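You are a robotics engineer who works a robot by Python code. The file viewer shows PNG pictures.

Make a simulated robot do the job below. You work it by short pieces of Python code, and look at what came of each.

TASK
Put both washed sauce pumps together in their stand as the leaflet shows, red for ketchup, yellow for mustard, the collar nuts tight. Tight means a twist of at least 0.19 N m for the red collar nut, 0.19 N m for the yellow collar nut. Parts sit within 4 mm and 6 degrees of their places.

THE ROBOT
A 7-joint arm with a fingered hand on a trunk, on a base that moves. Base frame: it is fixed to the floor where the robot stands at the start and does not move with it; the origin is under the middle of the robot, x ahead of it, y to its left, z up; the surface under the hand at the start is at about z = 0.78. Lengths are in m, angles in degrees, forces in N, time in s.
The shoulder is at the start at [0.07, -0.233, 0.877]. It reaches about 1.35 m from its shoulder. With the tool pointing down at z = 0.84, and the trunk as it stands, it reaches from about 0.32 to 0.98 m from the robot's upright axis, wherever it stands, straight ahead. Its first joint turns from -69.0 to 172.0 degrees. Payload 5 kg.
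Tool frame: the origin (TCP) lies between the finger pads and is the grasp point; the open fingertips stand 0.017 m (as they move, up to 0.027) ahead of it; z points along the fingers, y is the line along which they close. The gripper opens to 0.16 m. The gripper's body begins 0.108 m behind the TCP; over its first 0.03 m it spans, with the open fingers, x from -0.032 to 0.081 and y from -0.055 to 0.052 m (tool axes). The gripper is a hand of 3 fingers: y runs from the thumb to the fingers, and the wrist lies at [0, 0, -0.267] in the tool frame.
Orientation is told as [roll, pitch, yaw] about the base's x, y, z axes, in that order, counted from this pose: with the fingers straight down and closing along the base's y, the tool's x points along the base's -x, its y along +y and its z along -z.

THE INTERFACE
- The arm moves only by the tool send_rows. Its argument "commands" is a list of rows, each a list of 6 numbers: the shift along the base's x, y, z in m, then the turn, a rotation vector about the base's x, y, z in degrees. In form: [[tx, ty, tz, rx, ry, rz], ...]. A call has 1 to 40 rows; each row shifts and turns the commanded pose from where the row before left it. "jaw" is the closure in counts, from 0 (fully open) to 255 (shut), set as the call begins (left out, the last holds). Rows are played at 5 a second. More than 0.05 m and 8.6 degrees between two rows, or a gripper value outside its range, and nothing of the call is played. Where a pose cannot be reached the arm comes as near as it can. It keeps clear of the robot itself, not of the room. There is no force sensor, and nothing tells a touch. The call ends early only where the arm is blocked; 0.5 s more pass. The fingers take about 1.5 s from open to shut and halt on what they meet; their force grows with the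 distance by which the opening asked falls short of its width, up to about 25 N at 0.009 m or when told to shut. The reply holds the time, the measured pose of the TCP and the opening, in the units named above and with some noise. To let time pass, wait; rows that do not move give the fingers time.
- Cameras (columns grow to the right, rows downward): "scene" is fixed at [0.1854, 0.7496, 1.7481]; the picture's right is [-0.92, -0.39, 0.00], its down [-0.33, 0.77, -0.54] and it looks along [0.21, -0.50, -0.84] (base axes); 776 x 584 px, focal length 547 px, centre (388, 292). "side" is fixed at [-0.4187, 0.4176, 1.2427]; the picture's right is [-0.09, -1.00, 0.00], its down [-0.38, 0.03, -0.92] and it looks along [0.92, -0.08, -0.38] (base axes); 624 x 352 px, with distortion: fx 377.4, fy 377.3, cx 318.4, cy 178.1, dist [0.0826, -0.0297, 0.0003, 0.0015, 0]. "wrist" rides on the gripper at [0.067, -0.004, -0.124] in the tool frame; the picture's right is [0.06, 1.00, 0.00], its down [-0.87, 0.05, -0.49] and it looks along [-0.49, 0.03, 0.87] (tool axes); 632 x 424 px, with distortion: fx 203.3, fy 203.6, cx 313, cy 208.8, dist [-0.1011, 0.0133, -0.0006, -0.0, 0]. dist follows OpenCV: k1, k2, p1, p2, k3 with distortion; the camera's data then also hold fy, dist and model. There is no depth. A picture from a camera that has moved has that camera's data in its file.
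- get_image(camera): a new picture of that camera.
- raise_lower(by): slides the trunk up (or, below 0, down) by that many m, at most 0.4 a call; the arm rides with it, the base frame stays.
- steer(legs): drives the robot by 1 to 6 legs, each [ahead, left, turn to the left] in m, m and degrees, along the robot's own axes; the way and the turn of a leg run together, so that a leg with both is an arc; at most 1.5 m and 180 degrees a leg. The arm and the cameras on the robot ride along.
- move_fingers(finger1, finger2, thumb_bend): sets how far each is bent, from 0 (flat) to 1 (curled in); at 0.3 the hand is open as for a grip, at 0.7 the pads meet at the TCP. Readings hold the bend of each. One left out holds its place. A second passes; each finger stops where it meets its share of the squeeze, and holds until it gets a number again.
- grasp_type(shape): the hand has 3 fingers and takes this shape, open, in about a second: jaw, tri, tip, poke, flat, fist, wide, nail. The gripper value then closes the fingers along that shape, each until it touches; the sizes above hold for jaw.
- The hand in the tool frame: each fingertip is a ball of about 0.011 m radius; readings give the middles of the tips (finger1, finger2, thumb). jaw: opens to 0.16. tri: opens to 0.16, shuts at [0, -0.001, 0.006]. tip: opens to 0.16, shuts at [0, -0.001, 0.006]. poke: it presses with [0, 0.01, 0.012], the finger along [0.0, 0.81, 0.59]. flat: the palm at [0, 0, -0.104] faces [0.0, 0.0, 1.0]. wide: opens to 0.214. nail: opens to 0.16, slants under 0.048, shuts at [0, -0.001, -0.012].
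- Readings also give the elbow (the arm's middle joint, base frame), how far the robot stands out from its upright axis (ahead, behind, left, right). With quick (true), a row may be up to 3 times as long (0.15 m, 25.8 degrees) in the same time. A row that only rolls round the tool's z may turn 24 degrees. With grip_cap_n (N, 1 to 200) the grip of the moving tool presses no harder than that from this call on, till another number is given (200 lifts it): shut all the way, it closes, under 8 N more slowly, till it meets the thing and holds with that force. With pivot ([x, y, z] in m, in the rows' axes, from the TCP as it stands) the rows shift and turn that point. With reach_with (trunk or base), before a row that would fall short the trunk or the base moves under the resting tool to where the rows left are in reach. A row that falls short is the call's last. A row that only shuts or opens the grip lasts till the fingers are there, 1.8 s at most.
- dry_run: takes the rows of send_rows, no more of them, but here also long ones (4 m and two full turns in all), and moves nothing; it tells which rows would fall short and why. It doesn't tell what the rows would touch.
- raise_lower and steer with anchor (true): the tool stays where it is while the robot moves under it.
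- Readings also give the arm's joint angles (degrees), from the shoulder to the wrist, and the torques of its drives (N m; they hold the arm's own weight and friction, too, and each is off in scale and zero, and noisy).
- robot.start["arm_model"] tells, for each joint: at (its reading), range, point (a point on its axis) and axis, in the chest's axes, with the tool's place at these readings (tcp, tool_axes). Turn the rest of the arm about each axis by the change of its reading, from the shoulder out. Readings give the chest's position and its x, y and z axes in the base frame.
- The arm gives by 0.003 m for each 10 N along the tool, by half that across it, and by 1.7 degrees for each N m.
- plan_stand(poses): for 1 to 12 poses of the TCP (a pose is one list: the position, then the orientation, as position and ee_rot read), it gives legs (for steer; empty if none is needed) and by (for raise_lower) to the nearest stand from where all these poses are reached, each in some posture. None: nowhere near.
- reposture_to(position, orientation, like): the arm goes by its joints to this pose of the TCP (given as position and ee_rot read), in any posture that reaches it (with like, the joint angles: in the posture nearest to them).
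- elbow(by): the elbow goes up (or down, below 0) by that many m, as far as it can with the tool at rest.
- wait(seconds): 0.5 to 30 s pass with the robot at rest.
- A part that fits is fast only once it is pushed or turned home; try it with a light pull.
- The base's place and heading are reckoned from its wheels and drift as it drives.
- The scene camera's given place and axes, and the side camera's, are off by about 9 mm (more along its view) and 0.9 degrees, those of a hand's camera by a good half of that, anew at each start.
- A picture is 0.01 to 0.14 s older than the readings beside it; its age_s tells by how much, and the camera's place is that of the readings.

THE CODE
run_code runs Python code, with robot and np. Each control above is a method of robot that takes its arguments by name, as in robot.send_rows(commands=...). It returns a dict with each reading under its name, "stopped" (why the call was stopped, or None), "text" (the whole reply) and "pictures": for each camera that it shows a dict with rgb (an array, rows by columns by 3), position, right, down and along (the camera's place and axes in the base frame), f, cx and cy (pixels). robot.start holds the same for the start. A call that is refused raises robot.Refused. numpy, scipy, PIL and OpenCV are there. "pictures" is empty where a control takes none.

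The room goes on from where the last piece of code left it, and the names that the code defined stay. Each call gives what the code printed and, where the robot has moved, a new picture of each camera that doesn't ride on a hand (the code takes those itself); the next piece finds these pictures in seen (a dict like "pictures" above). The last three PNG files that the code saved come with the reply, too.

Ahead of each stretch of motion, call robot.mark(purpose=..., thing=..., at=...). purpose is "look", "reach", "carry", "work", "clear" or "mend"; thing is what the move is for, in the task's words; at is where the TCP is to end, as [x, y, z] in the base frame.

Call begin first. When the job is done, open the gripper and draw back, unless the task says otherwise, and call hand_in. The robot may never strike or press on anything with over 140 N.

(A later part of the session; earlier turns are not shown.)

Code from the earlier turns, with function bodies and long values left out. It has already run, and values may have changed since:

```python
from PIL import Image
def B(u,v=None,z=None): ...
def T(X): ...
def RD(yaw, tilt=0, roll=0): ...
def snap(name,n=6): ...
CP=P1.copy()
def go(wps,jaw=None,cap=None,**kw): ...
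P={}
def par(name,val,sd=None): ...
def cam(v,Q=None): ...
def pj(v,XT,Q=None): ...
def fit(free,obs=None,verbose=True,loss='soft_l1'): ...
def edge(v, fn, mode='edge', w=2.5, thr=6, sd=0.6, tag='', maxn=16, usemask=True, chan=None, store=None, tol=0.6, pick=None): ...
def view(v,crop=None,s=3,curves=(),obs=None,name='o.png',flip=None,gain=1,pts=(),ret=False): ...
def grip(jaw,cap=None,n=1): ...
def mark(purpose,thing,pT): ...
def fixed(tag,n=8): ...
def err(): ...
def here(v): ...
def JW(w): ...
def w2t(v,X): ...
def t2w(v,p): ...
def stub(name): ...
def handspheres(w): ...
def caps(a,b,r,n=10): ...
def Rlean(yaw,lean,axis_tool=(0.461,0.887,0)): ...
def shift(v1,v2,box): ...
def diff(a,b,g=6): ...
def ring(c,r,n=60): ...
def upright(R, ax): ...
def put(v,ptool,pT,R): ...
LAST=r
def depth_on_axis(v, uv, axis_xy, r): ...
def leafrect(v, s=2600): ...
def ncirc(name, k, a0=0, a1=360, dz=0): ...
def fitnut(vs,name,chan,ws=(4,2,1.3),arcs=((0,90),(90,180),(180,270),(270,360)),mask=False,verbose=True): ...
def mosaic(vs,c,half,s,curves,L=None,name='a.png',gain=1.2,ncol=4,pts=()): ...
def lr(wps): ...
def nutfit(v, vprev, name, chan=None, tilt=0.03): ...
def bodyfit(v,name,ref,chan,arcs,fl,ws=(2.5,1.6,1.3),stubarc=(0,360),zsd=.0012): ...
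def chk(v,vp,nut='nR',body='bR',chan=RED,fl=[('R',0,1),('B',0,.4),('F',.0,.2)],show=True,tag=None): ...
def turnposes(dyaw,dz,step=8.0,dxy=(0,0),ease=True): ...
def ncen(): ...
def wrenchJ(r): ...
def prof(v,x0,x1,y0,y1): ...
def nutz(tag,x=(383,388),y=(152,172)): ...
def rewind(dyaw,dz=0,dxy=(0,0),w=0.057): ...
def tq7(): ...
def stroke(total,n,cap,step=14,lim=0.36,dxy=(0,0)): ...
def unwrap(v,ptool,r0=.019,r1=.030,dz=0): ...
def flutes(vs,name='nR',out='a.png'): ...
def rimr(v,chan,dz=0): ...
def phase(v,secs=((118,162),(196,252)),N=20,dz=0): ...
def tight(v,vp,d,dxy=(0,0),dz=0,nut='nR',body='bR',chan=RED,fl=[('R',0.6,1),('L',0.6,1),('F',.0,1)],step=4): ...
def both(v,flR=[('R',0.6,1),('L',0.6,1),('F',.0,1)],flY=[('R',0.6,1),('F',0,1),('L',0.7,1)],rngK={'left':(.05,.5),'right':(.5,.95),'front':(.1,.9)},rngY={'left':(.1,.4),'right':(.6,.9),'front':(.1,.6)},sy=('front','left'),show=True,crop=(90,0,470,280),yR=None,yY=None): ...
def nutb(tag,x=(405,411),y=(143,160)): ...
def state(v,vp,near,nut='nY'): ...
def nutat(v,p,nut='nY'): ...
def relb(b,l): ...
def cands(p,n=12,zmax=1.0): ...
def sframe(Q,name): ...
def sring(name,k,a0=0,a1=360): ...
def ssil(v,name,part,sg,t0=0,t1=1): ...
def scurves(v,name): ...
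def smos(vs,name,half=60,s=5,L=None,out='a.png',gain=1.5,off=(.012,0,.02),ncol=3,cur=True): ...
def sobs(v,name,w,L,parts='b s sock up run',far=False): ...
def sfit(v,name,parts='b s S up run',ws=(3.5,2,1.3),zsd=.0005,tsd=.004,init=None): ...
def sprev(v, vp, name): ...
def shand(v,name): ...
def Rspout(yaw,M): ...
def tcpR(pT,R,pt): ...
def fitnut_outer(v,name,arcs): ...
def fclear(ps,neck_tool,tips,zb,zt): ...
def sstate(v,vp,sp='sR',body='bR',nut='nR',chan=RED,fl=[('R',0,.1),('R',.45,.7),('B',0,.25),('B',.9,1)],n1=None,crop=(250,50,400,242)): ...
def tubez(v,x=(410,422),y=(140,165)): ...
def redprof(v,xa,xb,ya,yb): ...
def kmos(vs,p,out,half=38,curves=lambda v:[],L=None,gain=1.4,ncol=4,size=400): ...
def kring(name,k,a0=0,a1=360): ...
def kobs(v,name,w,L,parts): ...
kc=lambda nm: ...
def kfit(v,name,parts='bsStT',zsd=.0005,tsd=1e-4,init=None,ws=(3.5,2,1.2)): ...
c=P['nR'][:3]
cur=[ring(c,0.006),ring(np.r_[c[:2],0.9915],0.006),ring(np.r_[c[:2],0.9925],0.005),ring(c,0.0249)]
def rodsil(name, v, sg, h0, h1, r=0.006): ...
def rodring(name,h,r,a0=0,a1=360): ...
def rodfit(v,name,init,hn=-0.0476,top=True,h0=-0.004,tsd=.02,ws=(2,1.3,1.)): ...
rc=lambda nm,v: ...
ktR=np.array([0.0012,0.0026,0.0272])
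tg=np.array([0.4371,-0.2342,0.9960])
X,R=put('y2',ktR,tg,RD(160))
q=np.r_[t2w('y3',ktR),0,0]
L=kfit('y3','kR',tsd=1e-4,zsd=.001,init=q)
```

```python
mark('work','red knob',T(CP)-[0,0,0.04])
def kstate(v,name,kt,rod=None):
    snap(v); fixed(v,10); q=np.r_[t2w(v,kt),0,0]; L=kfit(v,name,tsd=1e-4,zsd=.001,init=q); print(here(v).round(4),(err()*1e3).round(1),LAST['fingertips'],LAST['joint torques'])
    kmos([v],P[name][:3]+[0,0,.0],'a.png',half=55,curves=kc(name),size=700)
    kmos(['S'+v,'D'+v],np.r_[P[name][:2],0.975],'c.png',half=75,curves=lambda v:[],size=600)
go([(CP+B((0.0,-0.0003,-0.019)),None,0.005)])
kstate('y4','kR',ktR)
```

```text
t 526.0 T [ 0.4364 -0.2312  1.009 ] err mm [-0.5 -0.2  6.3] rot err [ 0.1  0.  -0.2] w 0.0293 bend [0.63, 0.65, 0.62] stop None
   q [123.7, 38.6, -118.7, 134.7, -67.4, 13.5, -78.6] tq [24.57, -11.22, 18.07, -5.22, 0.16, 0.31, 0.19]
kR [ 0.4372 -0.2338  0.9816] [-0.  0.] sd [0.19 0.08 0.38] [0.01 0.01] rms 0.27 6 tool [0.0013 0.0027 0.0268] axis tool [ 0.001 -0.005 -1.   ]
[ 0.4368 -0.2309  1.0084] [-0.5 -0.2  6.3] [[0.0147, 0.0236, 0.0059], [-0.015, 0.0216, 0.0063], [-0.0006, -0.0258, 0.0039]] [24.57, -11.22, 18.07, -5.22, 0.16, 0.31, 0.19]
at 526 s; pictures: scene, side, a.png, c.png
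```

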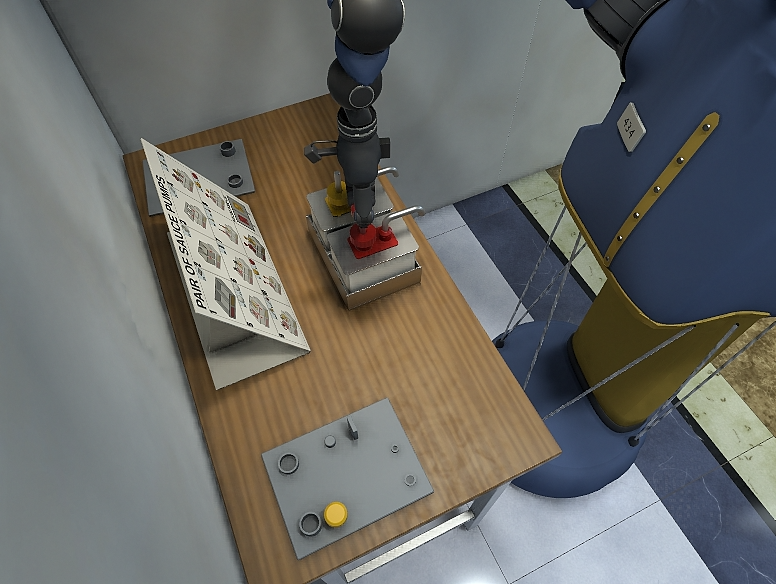

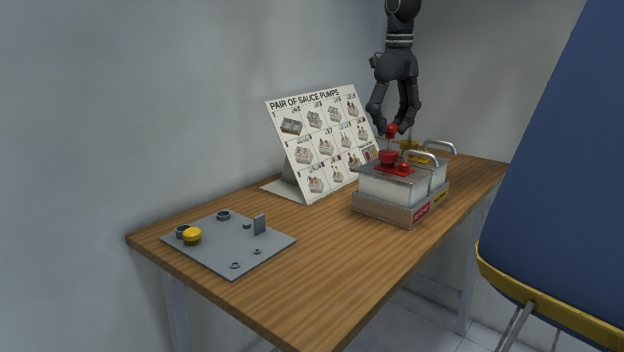

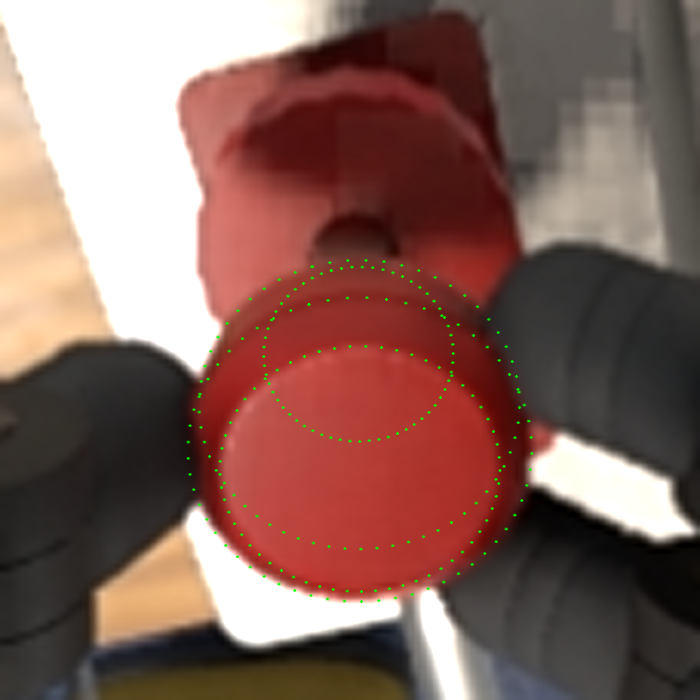

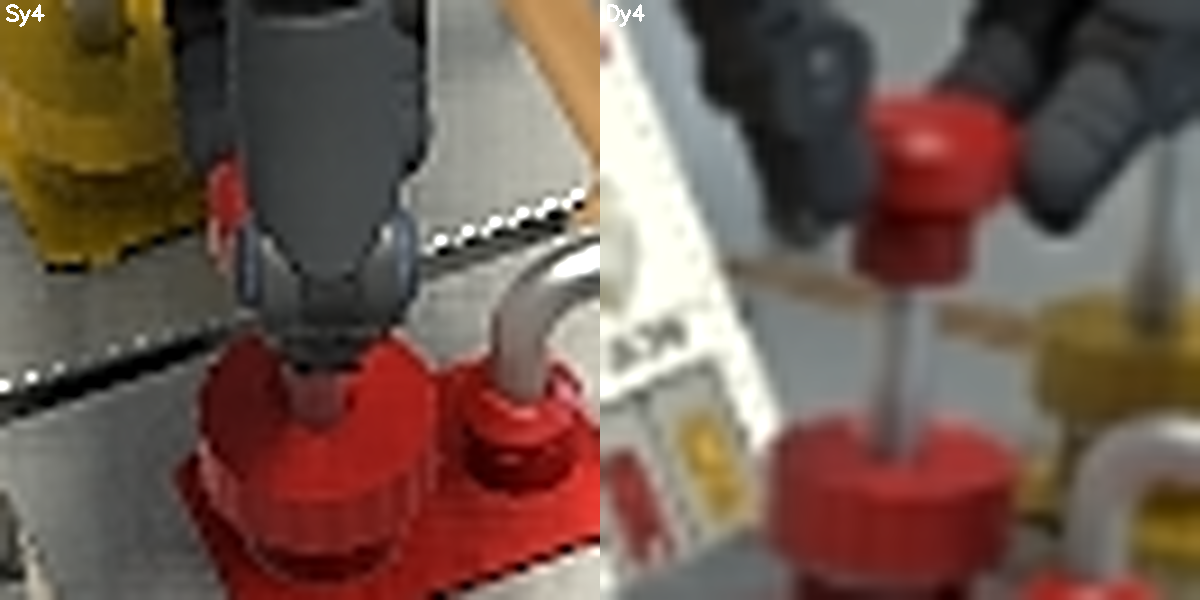

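```python
go([(CP+B((0.0,0,-0.014)),None,0.005)])
kstate('y5','kR',ktR)
```

```text
t 527.6 T [ 0.4358 -0.2299  0.9919] err mm [-1.   1.2  3.2] rot err [ 0.1  0.  -0.2] w 0.0198 bend [0.67, 0.69, 0.65] stop None
   q [122.2, 38.4, -119.1, 134.9, -67.0, 11.6, -78.4] tq [27.84, -10.33, 22.24, -4.35, 0.32, 0.47, 0.19]
kR [ 0.4348 -0.2323  0.966 ] [-0.  0.] sd [0.36 0.21 0.94] [0.01 0.01] rms 0.4 2 tool [0.0005 0.002  0.0269] axis tool [ 0.    -0.004 -1.   ]
[ 0.435  -0.2304  0.9929] [-1.   1.2  3.2] [[0.0152, 0.018, 0.0053], [-0.0152, 0.0143, 0.0041], [0.0001, -0.0169, 0.0023]] [27.84, -10.33, 22.24, -4.35, 0.32, 0.47, 0.19]
at 528 s; pictures: scene, side, a.png, c.png
```

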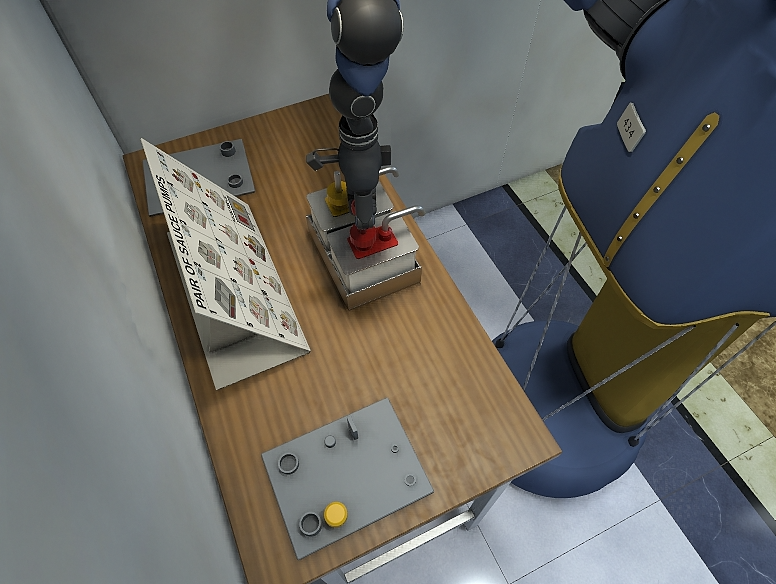

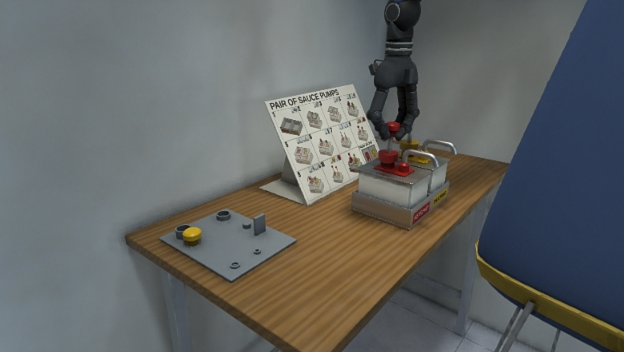

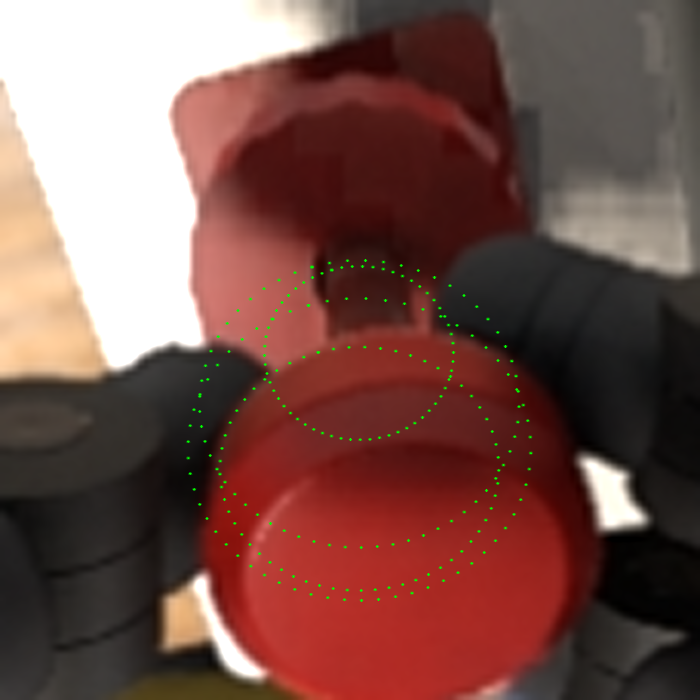

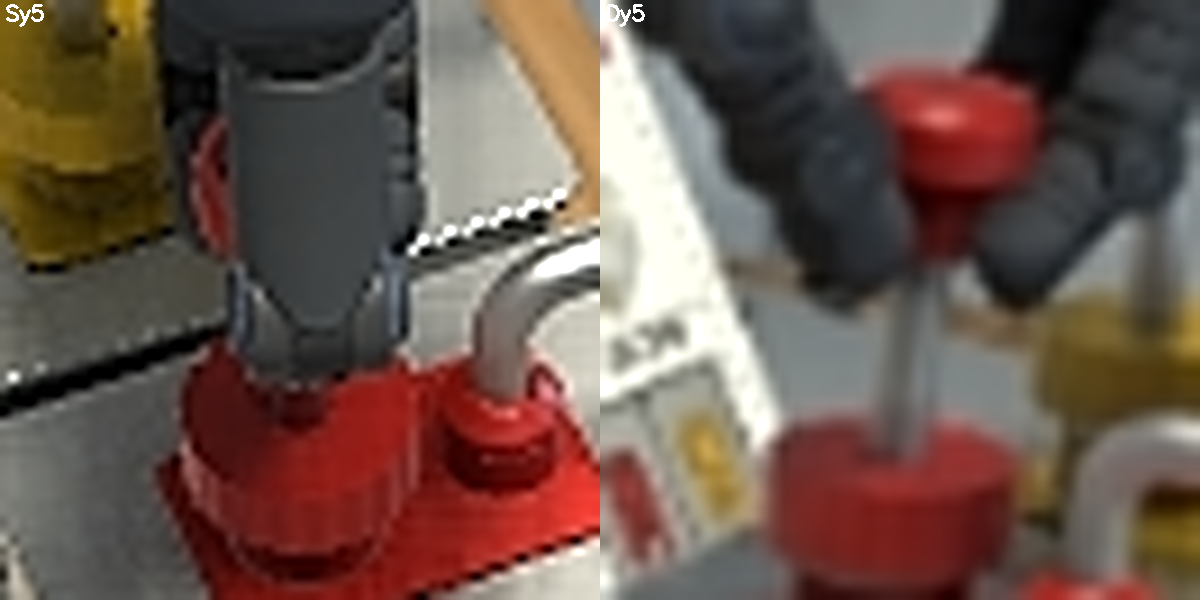

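```python
snap('y6'); fixed('y6',12)
print(shift('y5','y6',(290,190,350,250)))
best=None
q=np.r_[t2w('y6',[-0.001,0.005,0.007]),0,0]
P['kR']=q
view('y6',(260,140,380,270),7,kc('kR')('y6'),name='a.png',gain=1.3)
kmos(['Sy6','Dy6'],np.r_[P['kR'][:2],0.975],'c.png',half=75,curves=kc('kR'),size=700)
```

```text
(array([-0., -0.]), 1.0)
at 528 s; pictures: a.png, c.png
```

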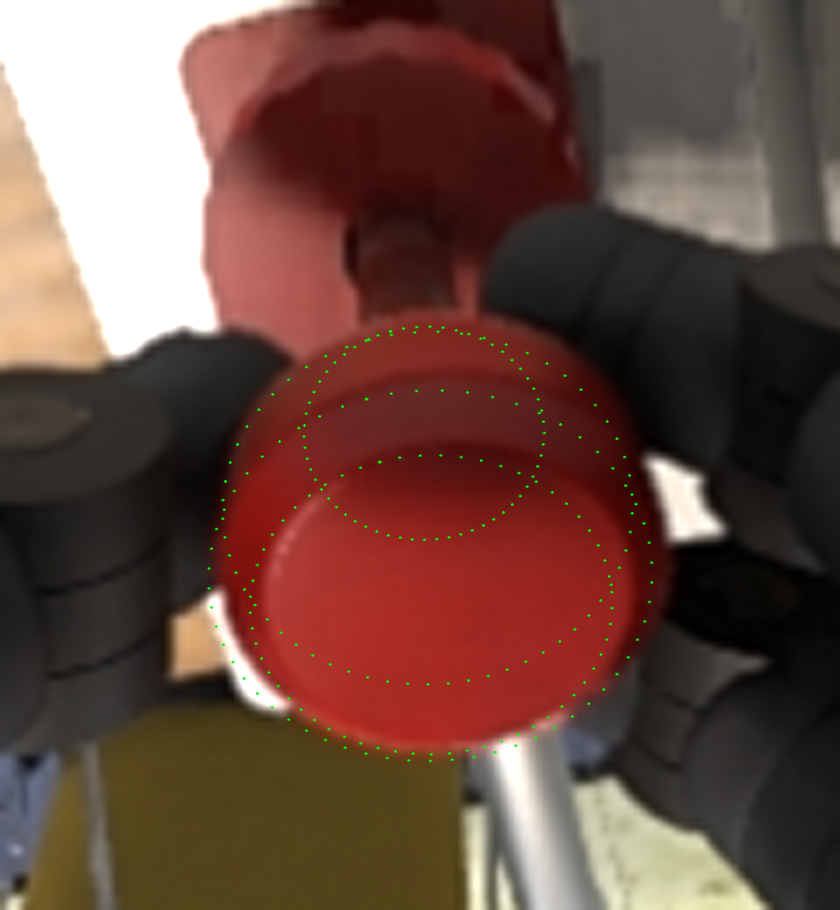

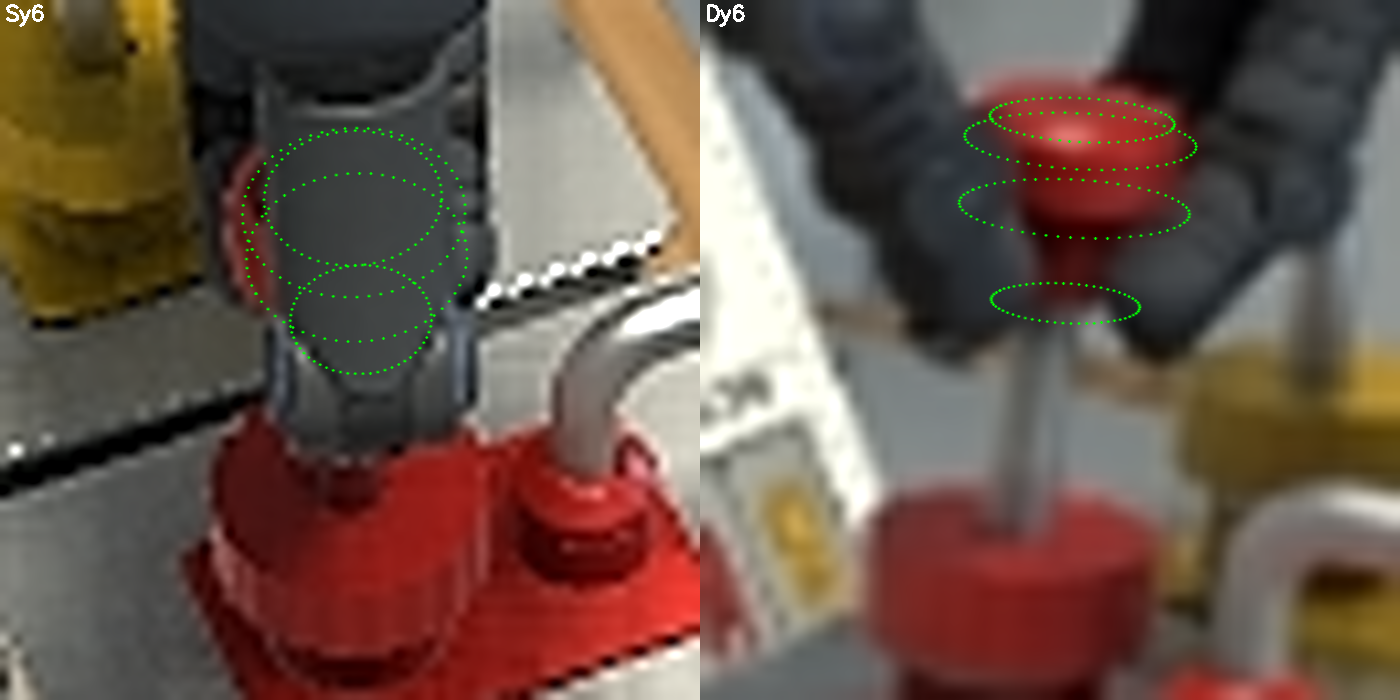

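```python
q=np.r_[t2w('y6',[0.0008,0.0065,0.0065]),0,0]
L=kfit('y6','kR',parts='bsStTF',tsd=.06,zsd=.003,init=q)
L=kfit('y6','kR',parts='bsStTF',tsd=.06,zsd=.003,ws=(1.5,1.2))
view('y6',(260,140,380,270),7,kc('kR')('y6')+rc('rR','y6'),obs=L,name='a.png',gain=1.3)
kmos(['Sy6','Dy6'],np.r_[P['kR'][:2],0.975],'c.png',half=75,curves=lambda v:kc('kR')(v)+rc('rR',v),size=700)
ims=[]
for v in ['Dy2','Dy3','Dy4','Dy6']:
    q=pj(v,np.array([0.437,-0.234,0.985])).ravel().round().astype(int)
    ims.append(view(v,(q[0]-16,q[1]-26,q[0]+16,q[1]+26),12,[],ret=True,gain=1.3))
Image.fromarray(np.hstack(ims)).save('b.png')
```

```text
kR [ 0.4351 -0.2356  0.9881] [-1.08 -2.2 ] sd [0.39 0.29 0.31] [0.56 0.68] rms 0.33 7 tool [0.002  0.0049 0.0048] axis tool [-0.004  0.038 -1.   ]
kR [ 0.4353 -0.2354  0.9881] [-1.36 -2.66] sd [0.38 0.29 0.31] [0.53 0.68] rms 0.33 7 tool [0.0021 0.0047 0.0048] axis tool [-0.006  0.047 -1.   ]
at 528 s; pictures: a.png, c.png, b.png
```

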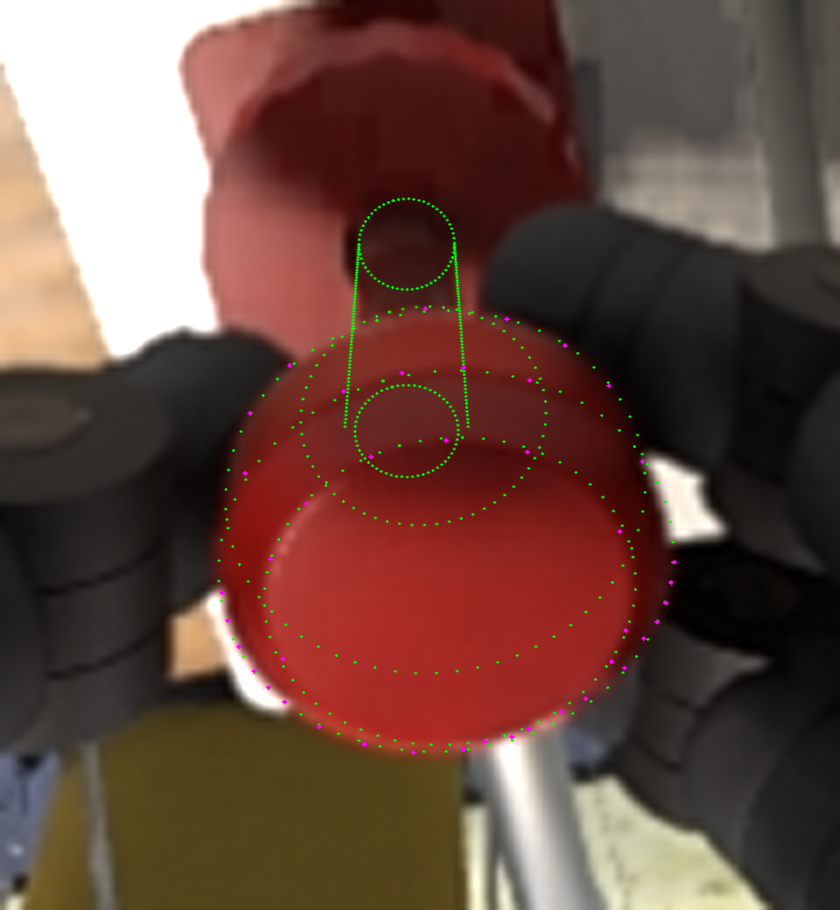

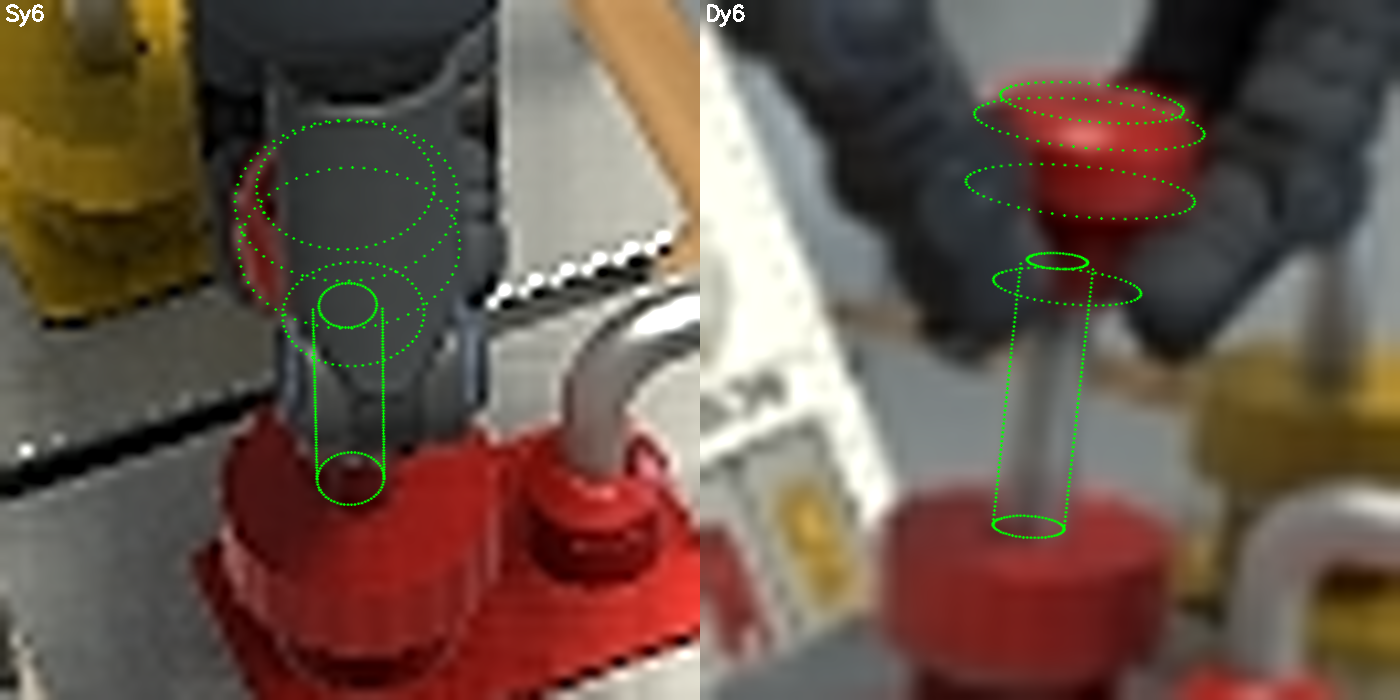

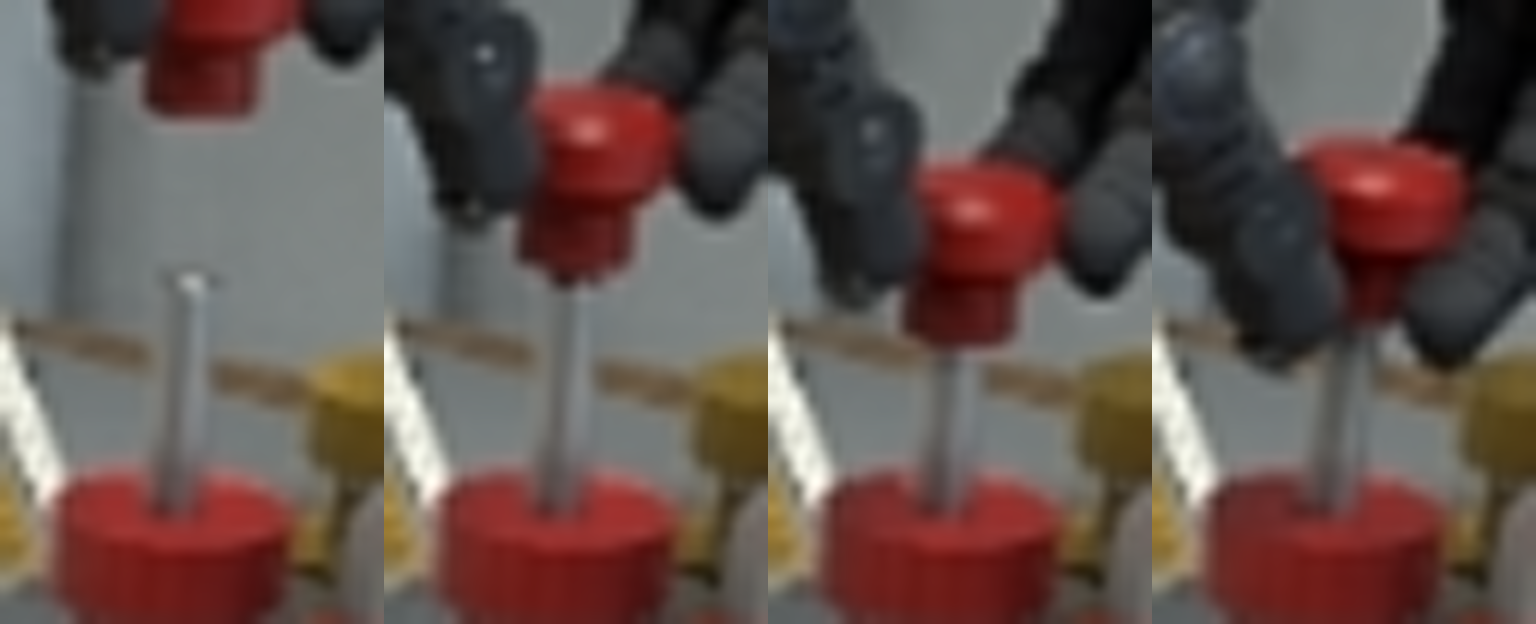

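```python
mark('mend','red knob',T(CP)+[0.001,0,0.054])
grip(JW(0.056),200)
snap('y7'); fixed('y7',12); L=kfit('y7','kR',parts='bsStTF',tsd=.06,zsd=.003)
view('y7',(260,140,380,270),7,kc('kR')('y7')+rc('rR','y7'),obs=L,name='a.png',gain=1.3)
def dstrip(vs,c,name='b.png',s=10):
    ims=[]
    for v in vs:
        q=pj(v,np.array(c)).ravel().round().astype(int)
        ims.append(view(v,(q[0]-16,q[1]-26,q[0]+16,q[1]+26),s,[],ret=True,gain=1.3))
    Image.fromarray(np.hstack(ims)).save(name)
dstrip(['Dy2','Dy4','Dy6','Dy7'],[0.437,-0.234,0.985])
```

```text
t 529.4 T [ 0.4373 -0.2303  0.9921] err mm [0.4 0.8 3.4] rot err [ 0.2  0.1 -0.3] w 0.0559 bend [0.56, 0.56, 0.56] stop None
   q [122.1, 38.5, -119.1, 134.9, -67.0, 11.5, -78.4] tq [27.31, -11.08, 20.72, -5.08, 0.07, 0.25, 0.17]
   tips [[0.0152, 0.0376, 0.0073], [-0.0144, 0.0381, 0.0061], [-0.0006, -0.0405, 0.0057]]
kR [ 0.4353 -0.2346  0.9848] [-4.05 -0.79] sd [0.54 0.39 0.52] [0.73 0.82] rms 0.44 5 tool [0.0009 0.003  0.0064] axis tool [-0.061  0.031 -1.   ]
at 529 s; pictures: scene, side, a.png, b.png
```

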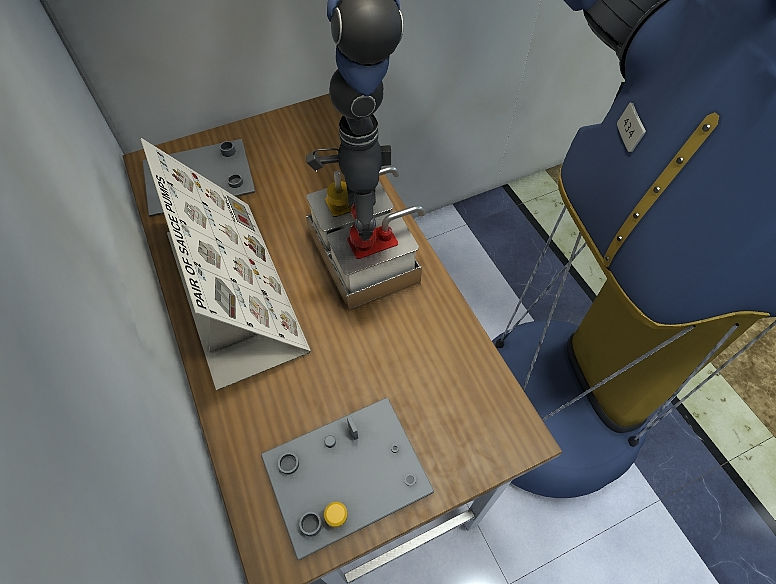

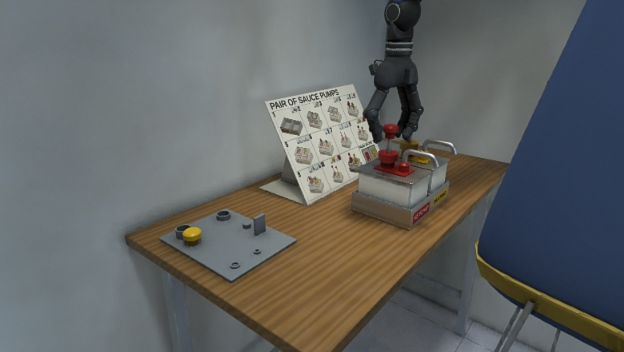

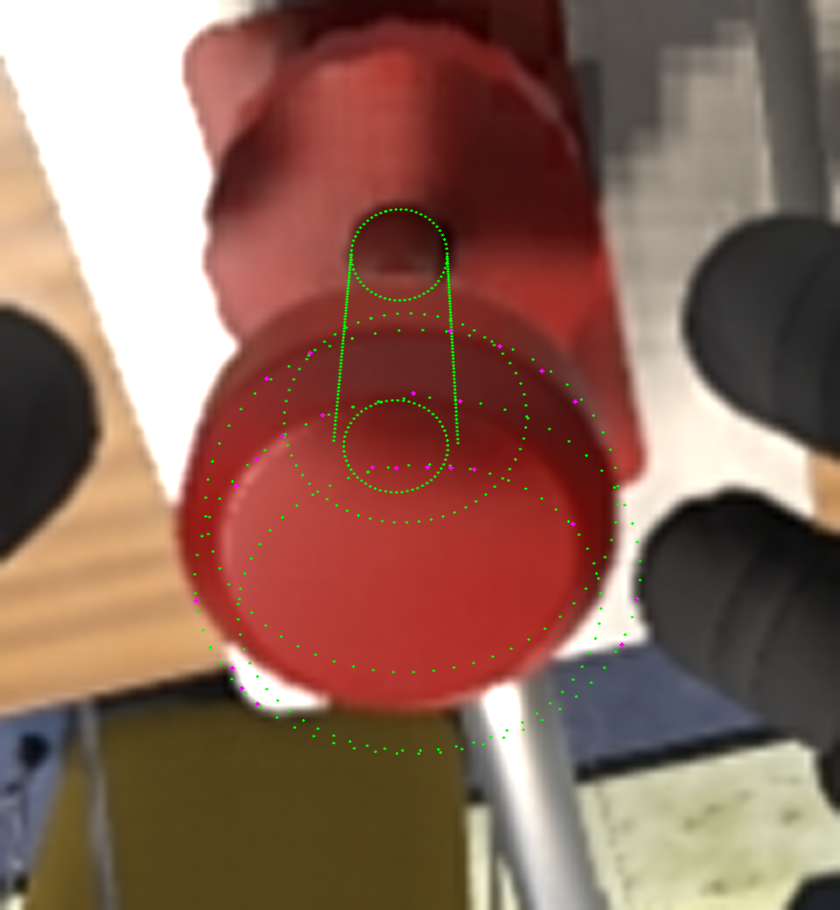

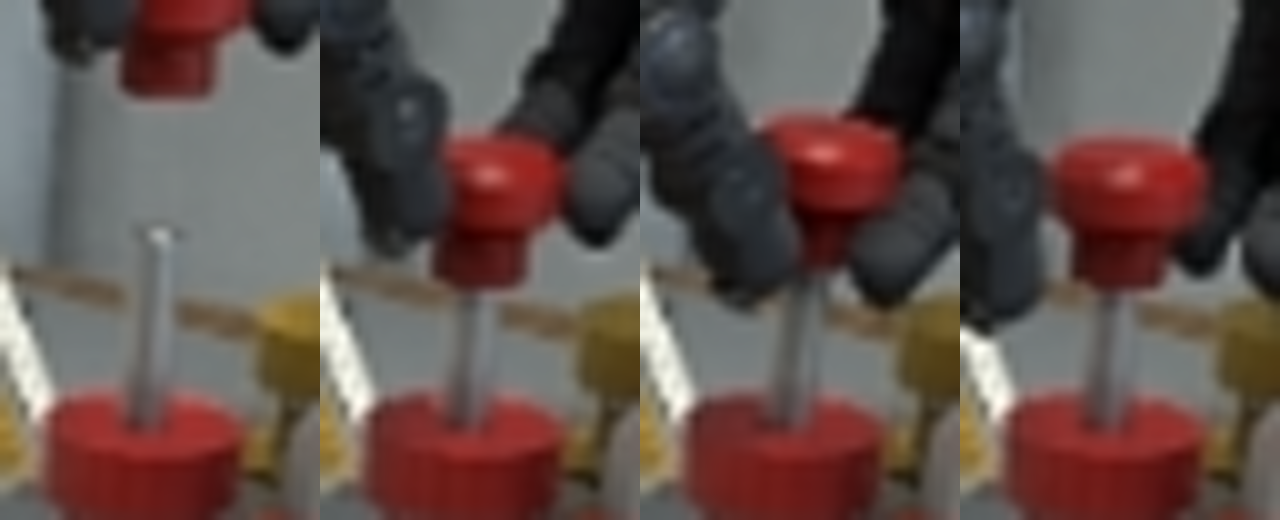

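```python
q=np.r_[t2w('y7',[0.0022,0.002,0.0095]),0,0]
L=kfit('y7','kR',parts='bsStTF',tsd=.03,zsd=.002,init=q)
L=kfit('y7','kR',parts='bsStTF',tsd=.03,zsd=.002,ws=(1.5,1.2))
view('y7',(260,140,380,270),7,kc('kR')('y7')+rc('rR','y7'),obs=L,name='a.png',gain=1.3)
print(here('y7'),T(CP))
```

```text
kR [ 0.4374 -0.2345  0.9815] [-0.87  0.27] sd [0.36 0.26 0.3 ] [0.59 0.57] rms 0.31 7 tool [0.0028 0.0021 0.0097] axis tool [-0.016 -0.006 -1.   ]
kR [ 0.4375 -0.2345  0.9815] [-1.09  0.41] sd [0.36 0.25 0.31] [0.57 0.54] rms 0.3 7 tool [0.0029 0.0021 0.0098] axis tool [-0.02  -0.007 -1.   ]
[ 0.4354 -0.2316  0.9913] [ 0.4368 -0.2311  0.9887]
at 529 s; pictures: a.png
```

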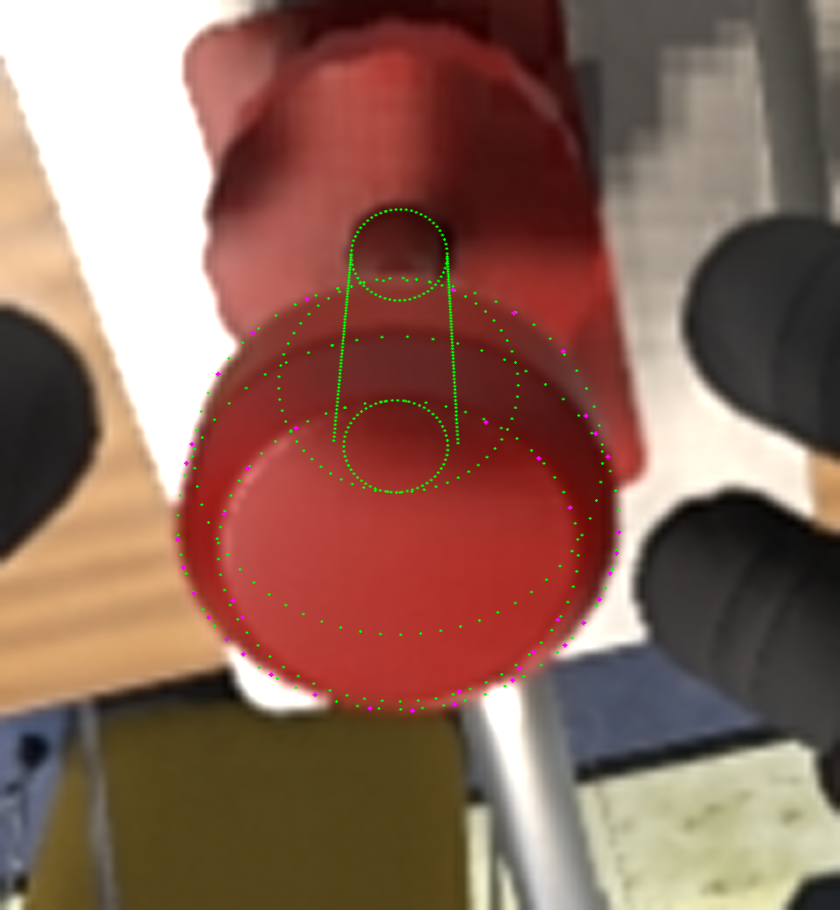

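```python
PT=np.array([0.0,0.0055,0.017])   # knob top centre in the tool when the shut tips touch it
ktop=P['kR'][:3]+[-0.0003,0,0.0315]
X,R=put('y7',PT,ktop+[0,0,0.010],RD(160)); mark('mend','red knob',T(X))
go([(X,R,0.025)])
grip(255,200)
snap('y8'); fixed('y8',10); L=kfit('y8','kR',parts='bst',tsd=1e-4,zsd=.0005,init=np.r_[P['kR'][:3],0,0])
print(here('y8'))
view('y8',(250,120,390,260),6,kc('kR')('y8'),obs=L,name='a.png',gain=1.3)
kmos(['Sy8','Dy8'],np.r_[P['kR'][:2],1.0],'c.png',half=75,curves=lambda v:[],size=600)
```

```text
t 530.5 T [ 0.4388 -0.2297  1.0413] err mm [-1.7 -0.9  3.9] rot err [0.3 0.  0.1] w 0.0559 bend [0.56, 0.56, 0.56] stop None
   q [126.5, 38.6, -117.0, 134.1, -68.8, 17.7, -79.3] tq [26.97, -12.06, 21.16, -7.57, -0.02, 0.24, 0.28]
t 533.4 T [ 0.4385 -0.2296  1.0412] err mm [-2.  -0.8  3.8] rot err [0.2 0.1 0.1] w 0.0 bend [0.71, 0.71, 0.7] stop None
   q [126.5, 38.6, -117.0, 134.1, -68.8, 17.7, -79.3] tq [26.76, -11.56, 21.16, -7.49, -0.03, 0.3, 0.25]
   tips [[0.015, 0.0069, 0.0061], [-0.0152, 0.0076, 0.0049], [-0.001, -0.0053, 0.0041]]
kR [ 0.4371 -0.2336  0.9815] [0. 0.] sd [0.18 0.17 0.49] [0.01 0.01] rms 0.21 3 tool [-0.0005  0.0036  0.0591] axis tool [-0.001  0.001 -1.   ]
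[ 0.4389 -0.2303  1.0406]
at 533 s; pictures: scene, side, a.png, c.png
```

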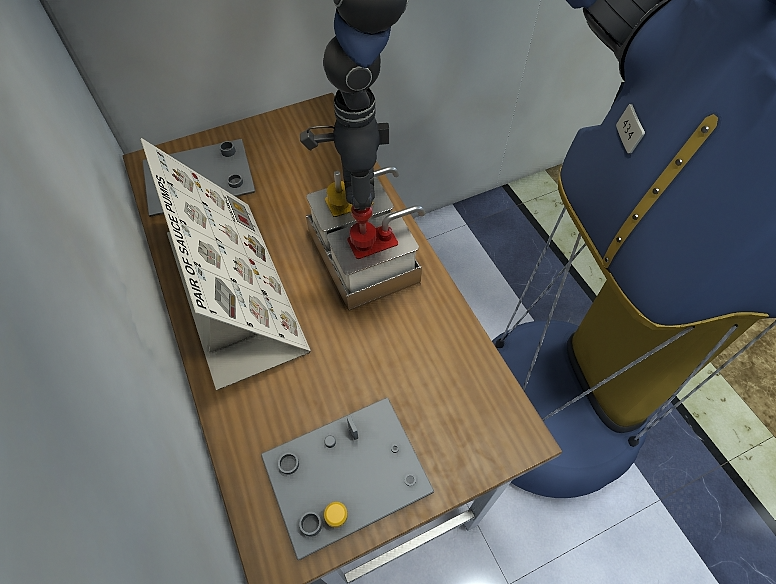

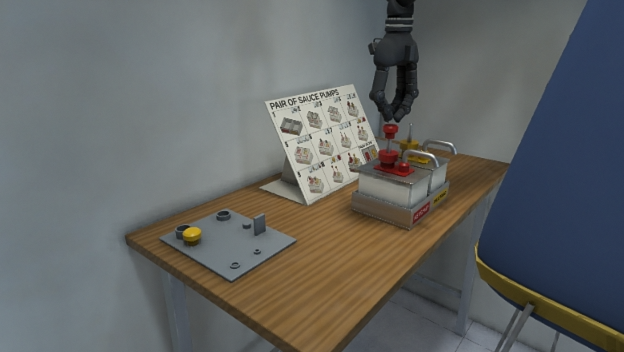

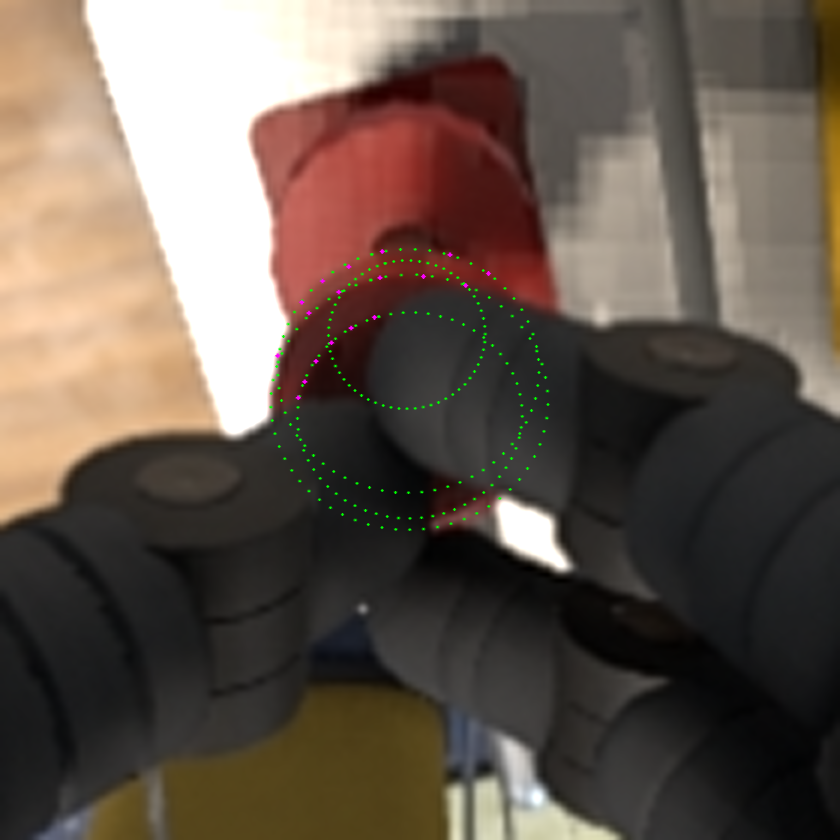

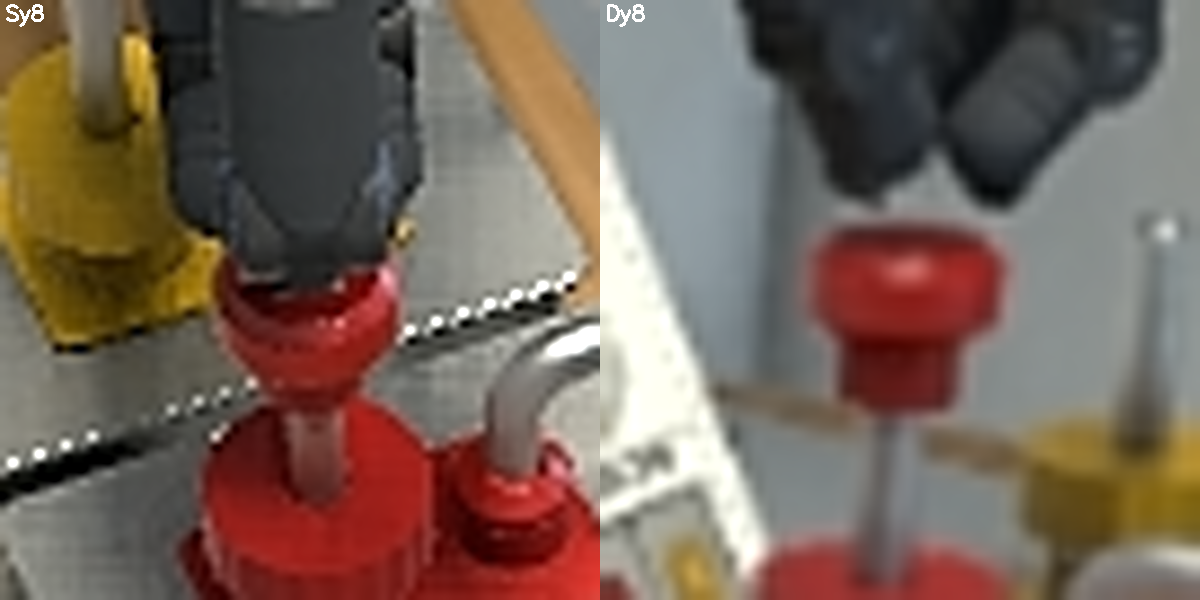

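```python
mark('work','red knob',T(CP)-[0,0,0.045])
def pstate(v,name,z):
    snap(v); fixed(v,10); print(here(v).round(4),(err()*1e3).round(1),LAST['fingertips'],LAST['joint torques'])
    kmos([v],np.r_[P[name][:2],z],'a.png',half=55,curves=lambda v:[],size=600)
    kmos(['S'+v,'D'+v],np.r_[P[name][:2],0.975],'c.png',half=75,curves=lambda v:[],size=600)
go([(CP+B((0.0003,0.0005,-0.010)),None,0.008),(CP+B((0.0003,0.0005,-0.026)),None,0.004)],blend=0)
pstate('y9','kR',0.98)
```

```text
t 534.8 T [ 0.439  -0.227   1.0281] err mm [-1.7  1.3 16.7] rot err [ 0.2 -0.2  0.2] w 0.0 bend [0.72, 0.72, 0.72] stop None
   q [125.3, 38.2, -117.8, 133.9, -68.0, 16.0, -79.2] tq [13.15, -13.36, 0.64, 0.29, 0.3, 0.03, 0.19]
[ 0.4401 -0.2274  1.0286] [-1.7  1.3 16.7] [[0.0147, 0.0047, 0.004], [-0.0149, 0.0057, 0.004], [0.0003, -0.0029, 0.0018]] [13.15, -13.36, 0.64, 0.29, 0.3, 0.03, 0.19]
at 535 s; pictures: scene, side, a.png, c.png
```

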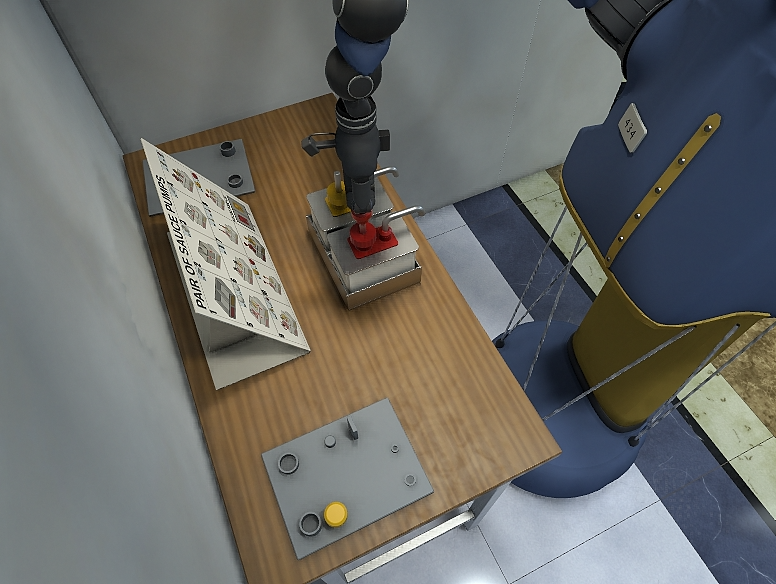

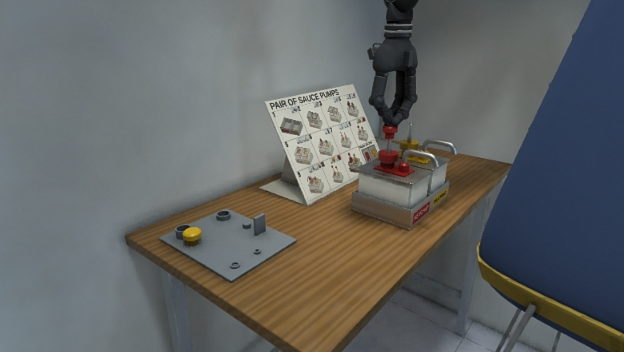

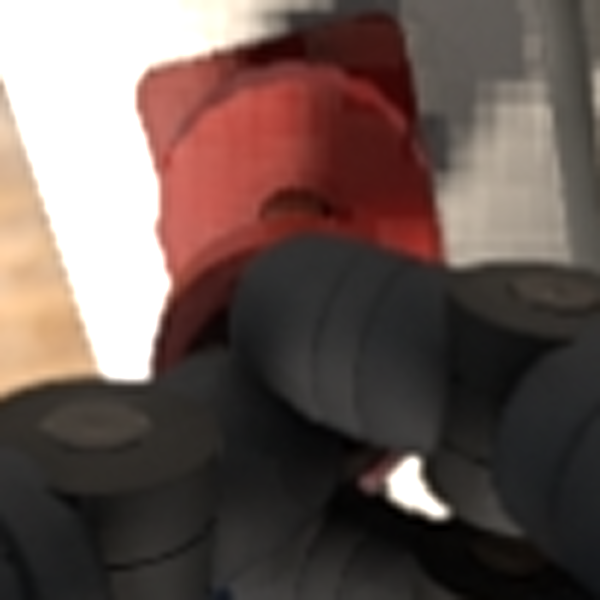

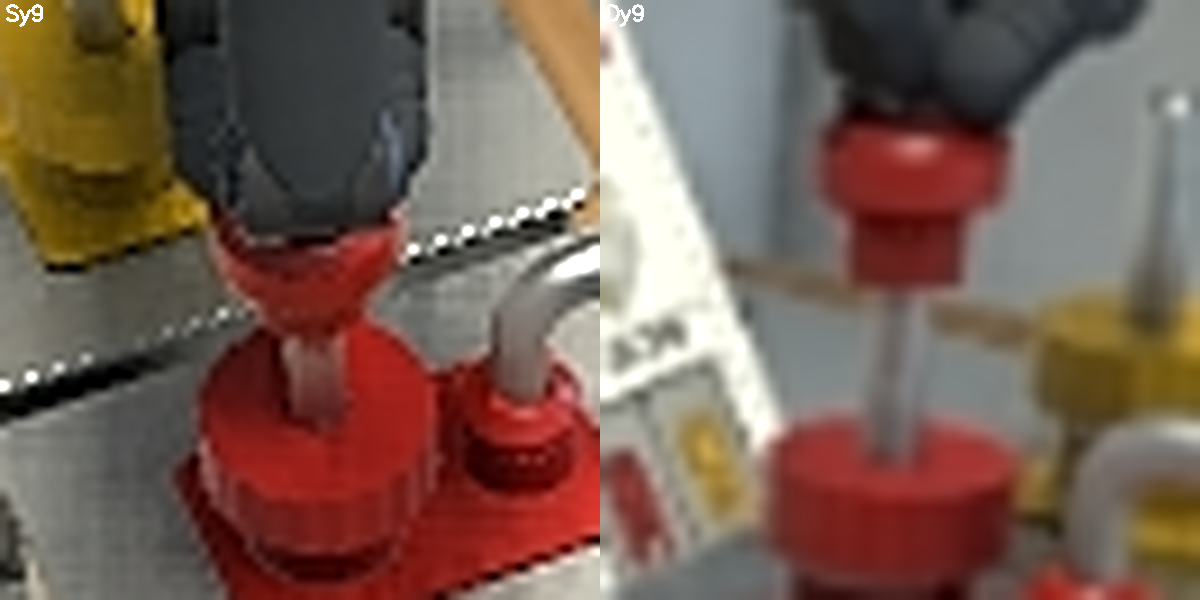

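```python
mark('work','red knob',(0.4372,-0.2315,1.0085))
go([(CP+[0,0,0.021],None,0.008)])
grip(JW(0.056),15)
snap('z0'); L=kfit('z0','kR',parts='bsStTF',tsd=1e-4,zsd=.001,init=np.r_[P['kR'][:3],0,0]); print(here('z0'))
view('z0',(250,120,390,260),6,kc('kR')('z0'),obs=L,name='a.png',gain=1.3)
```

```text
t 535.9 T [ 0.4408 -0.2282  1.0353] err mm [-0.   0.1  2.9] rot err [0.2 0.1 0.1] w 0.0 bend [0.72, 0.72, 0.71] stop None
   q [126.0, 38.3, -117.1, 134.1, -68.6, 17.1, -79.1] tq [26.22, -12.15, 20.06, -7.63, -0.01, 0.25, 0.2]
t 537.0 T [ 0.441  -0.2282  1.0352] err mm [0.3 0.1 2.8] rot err [0.2 0.1 0.1] w 0.056 bend [0.56, 0.56, 0.56] stop None
   q [125.9, 38.3, -117.1, 134.1, -68.6, 17.1, -79.1] tq [26.38, -11.39, 20.72, -6.65, 0.01, 0.29, 0.19]
   tips [[0.0149, 0.0395, 0.006], [-0.0149, 0.0387, 0.0059], [0.0002, -0.0403, 0.0058]]
kR [ 0.4368 -0.2334  0.9816] [-0.  0.] sd [0.24 0.1  0.47] [0.01 0.01] rms 0.33 7 tool [-0.0008  0.0057  0.0541] axis tool [-0.002  0.    -1.   ]
[ 0.4395 -0.2283  1.0357]
at 537 s; pictures: scene, side, a.png
```

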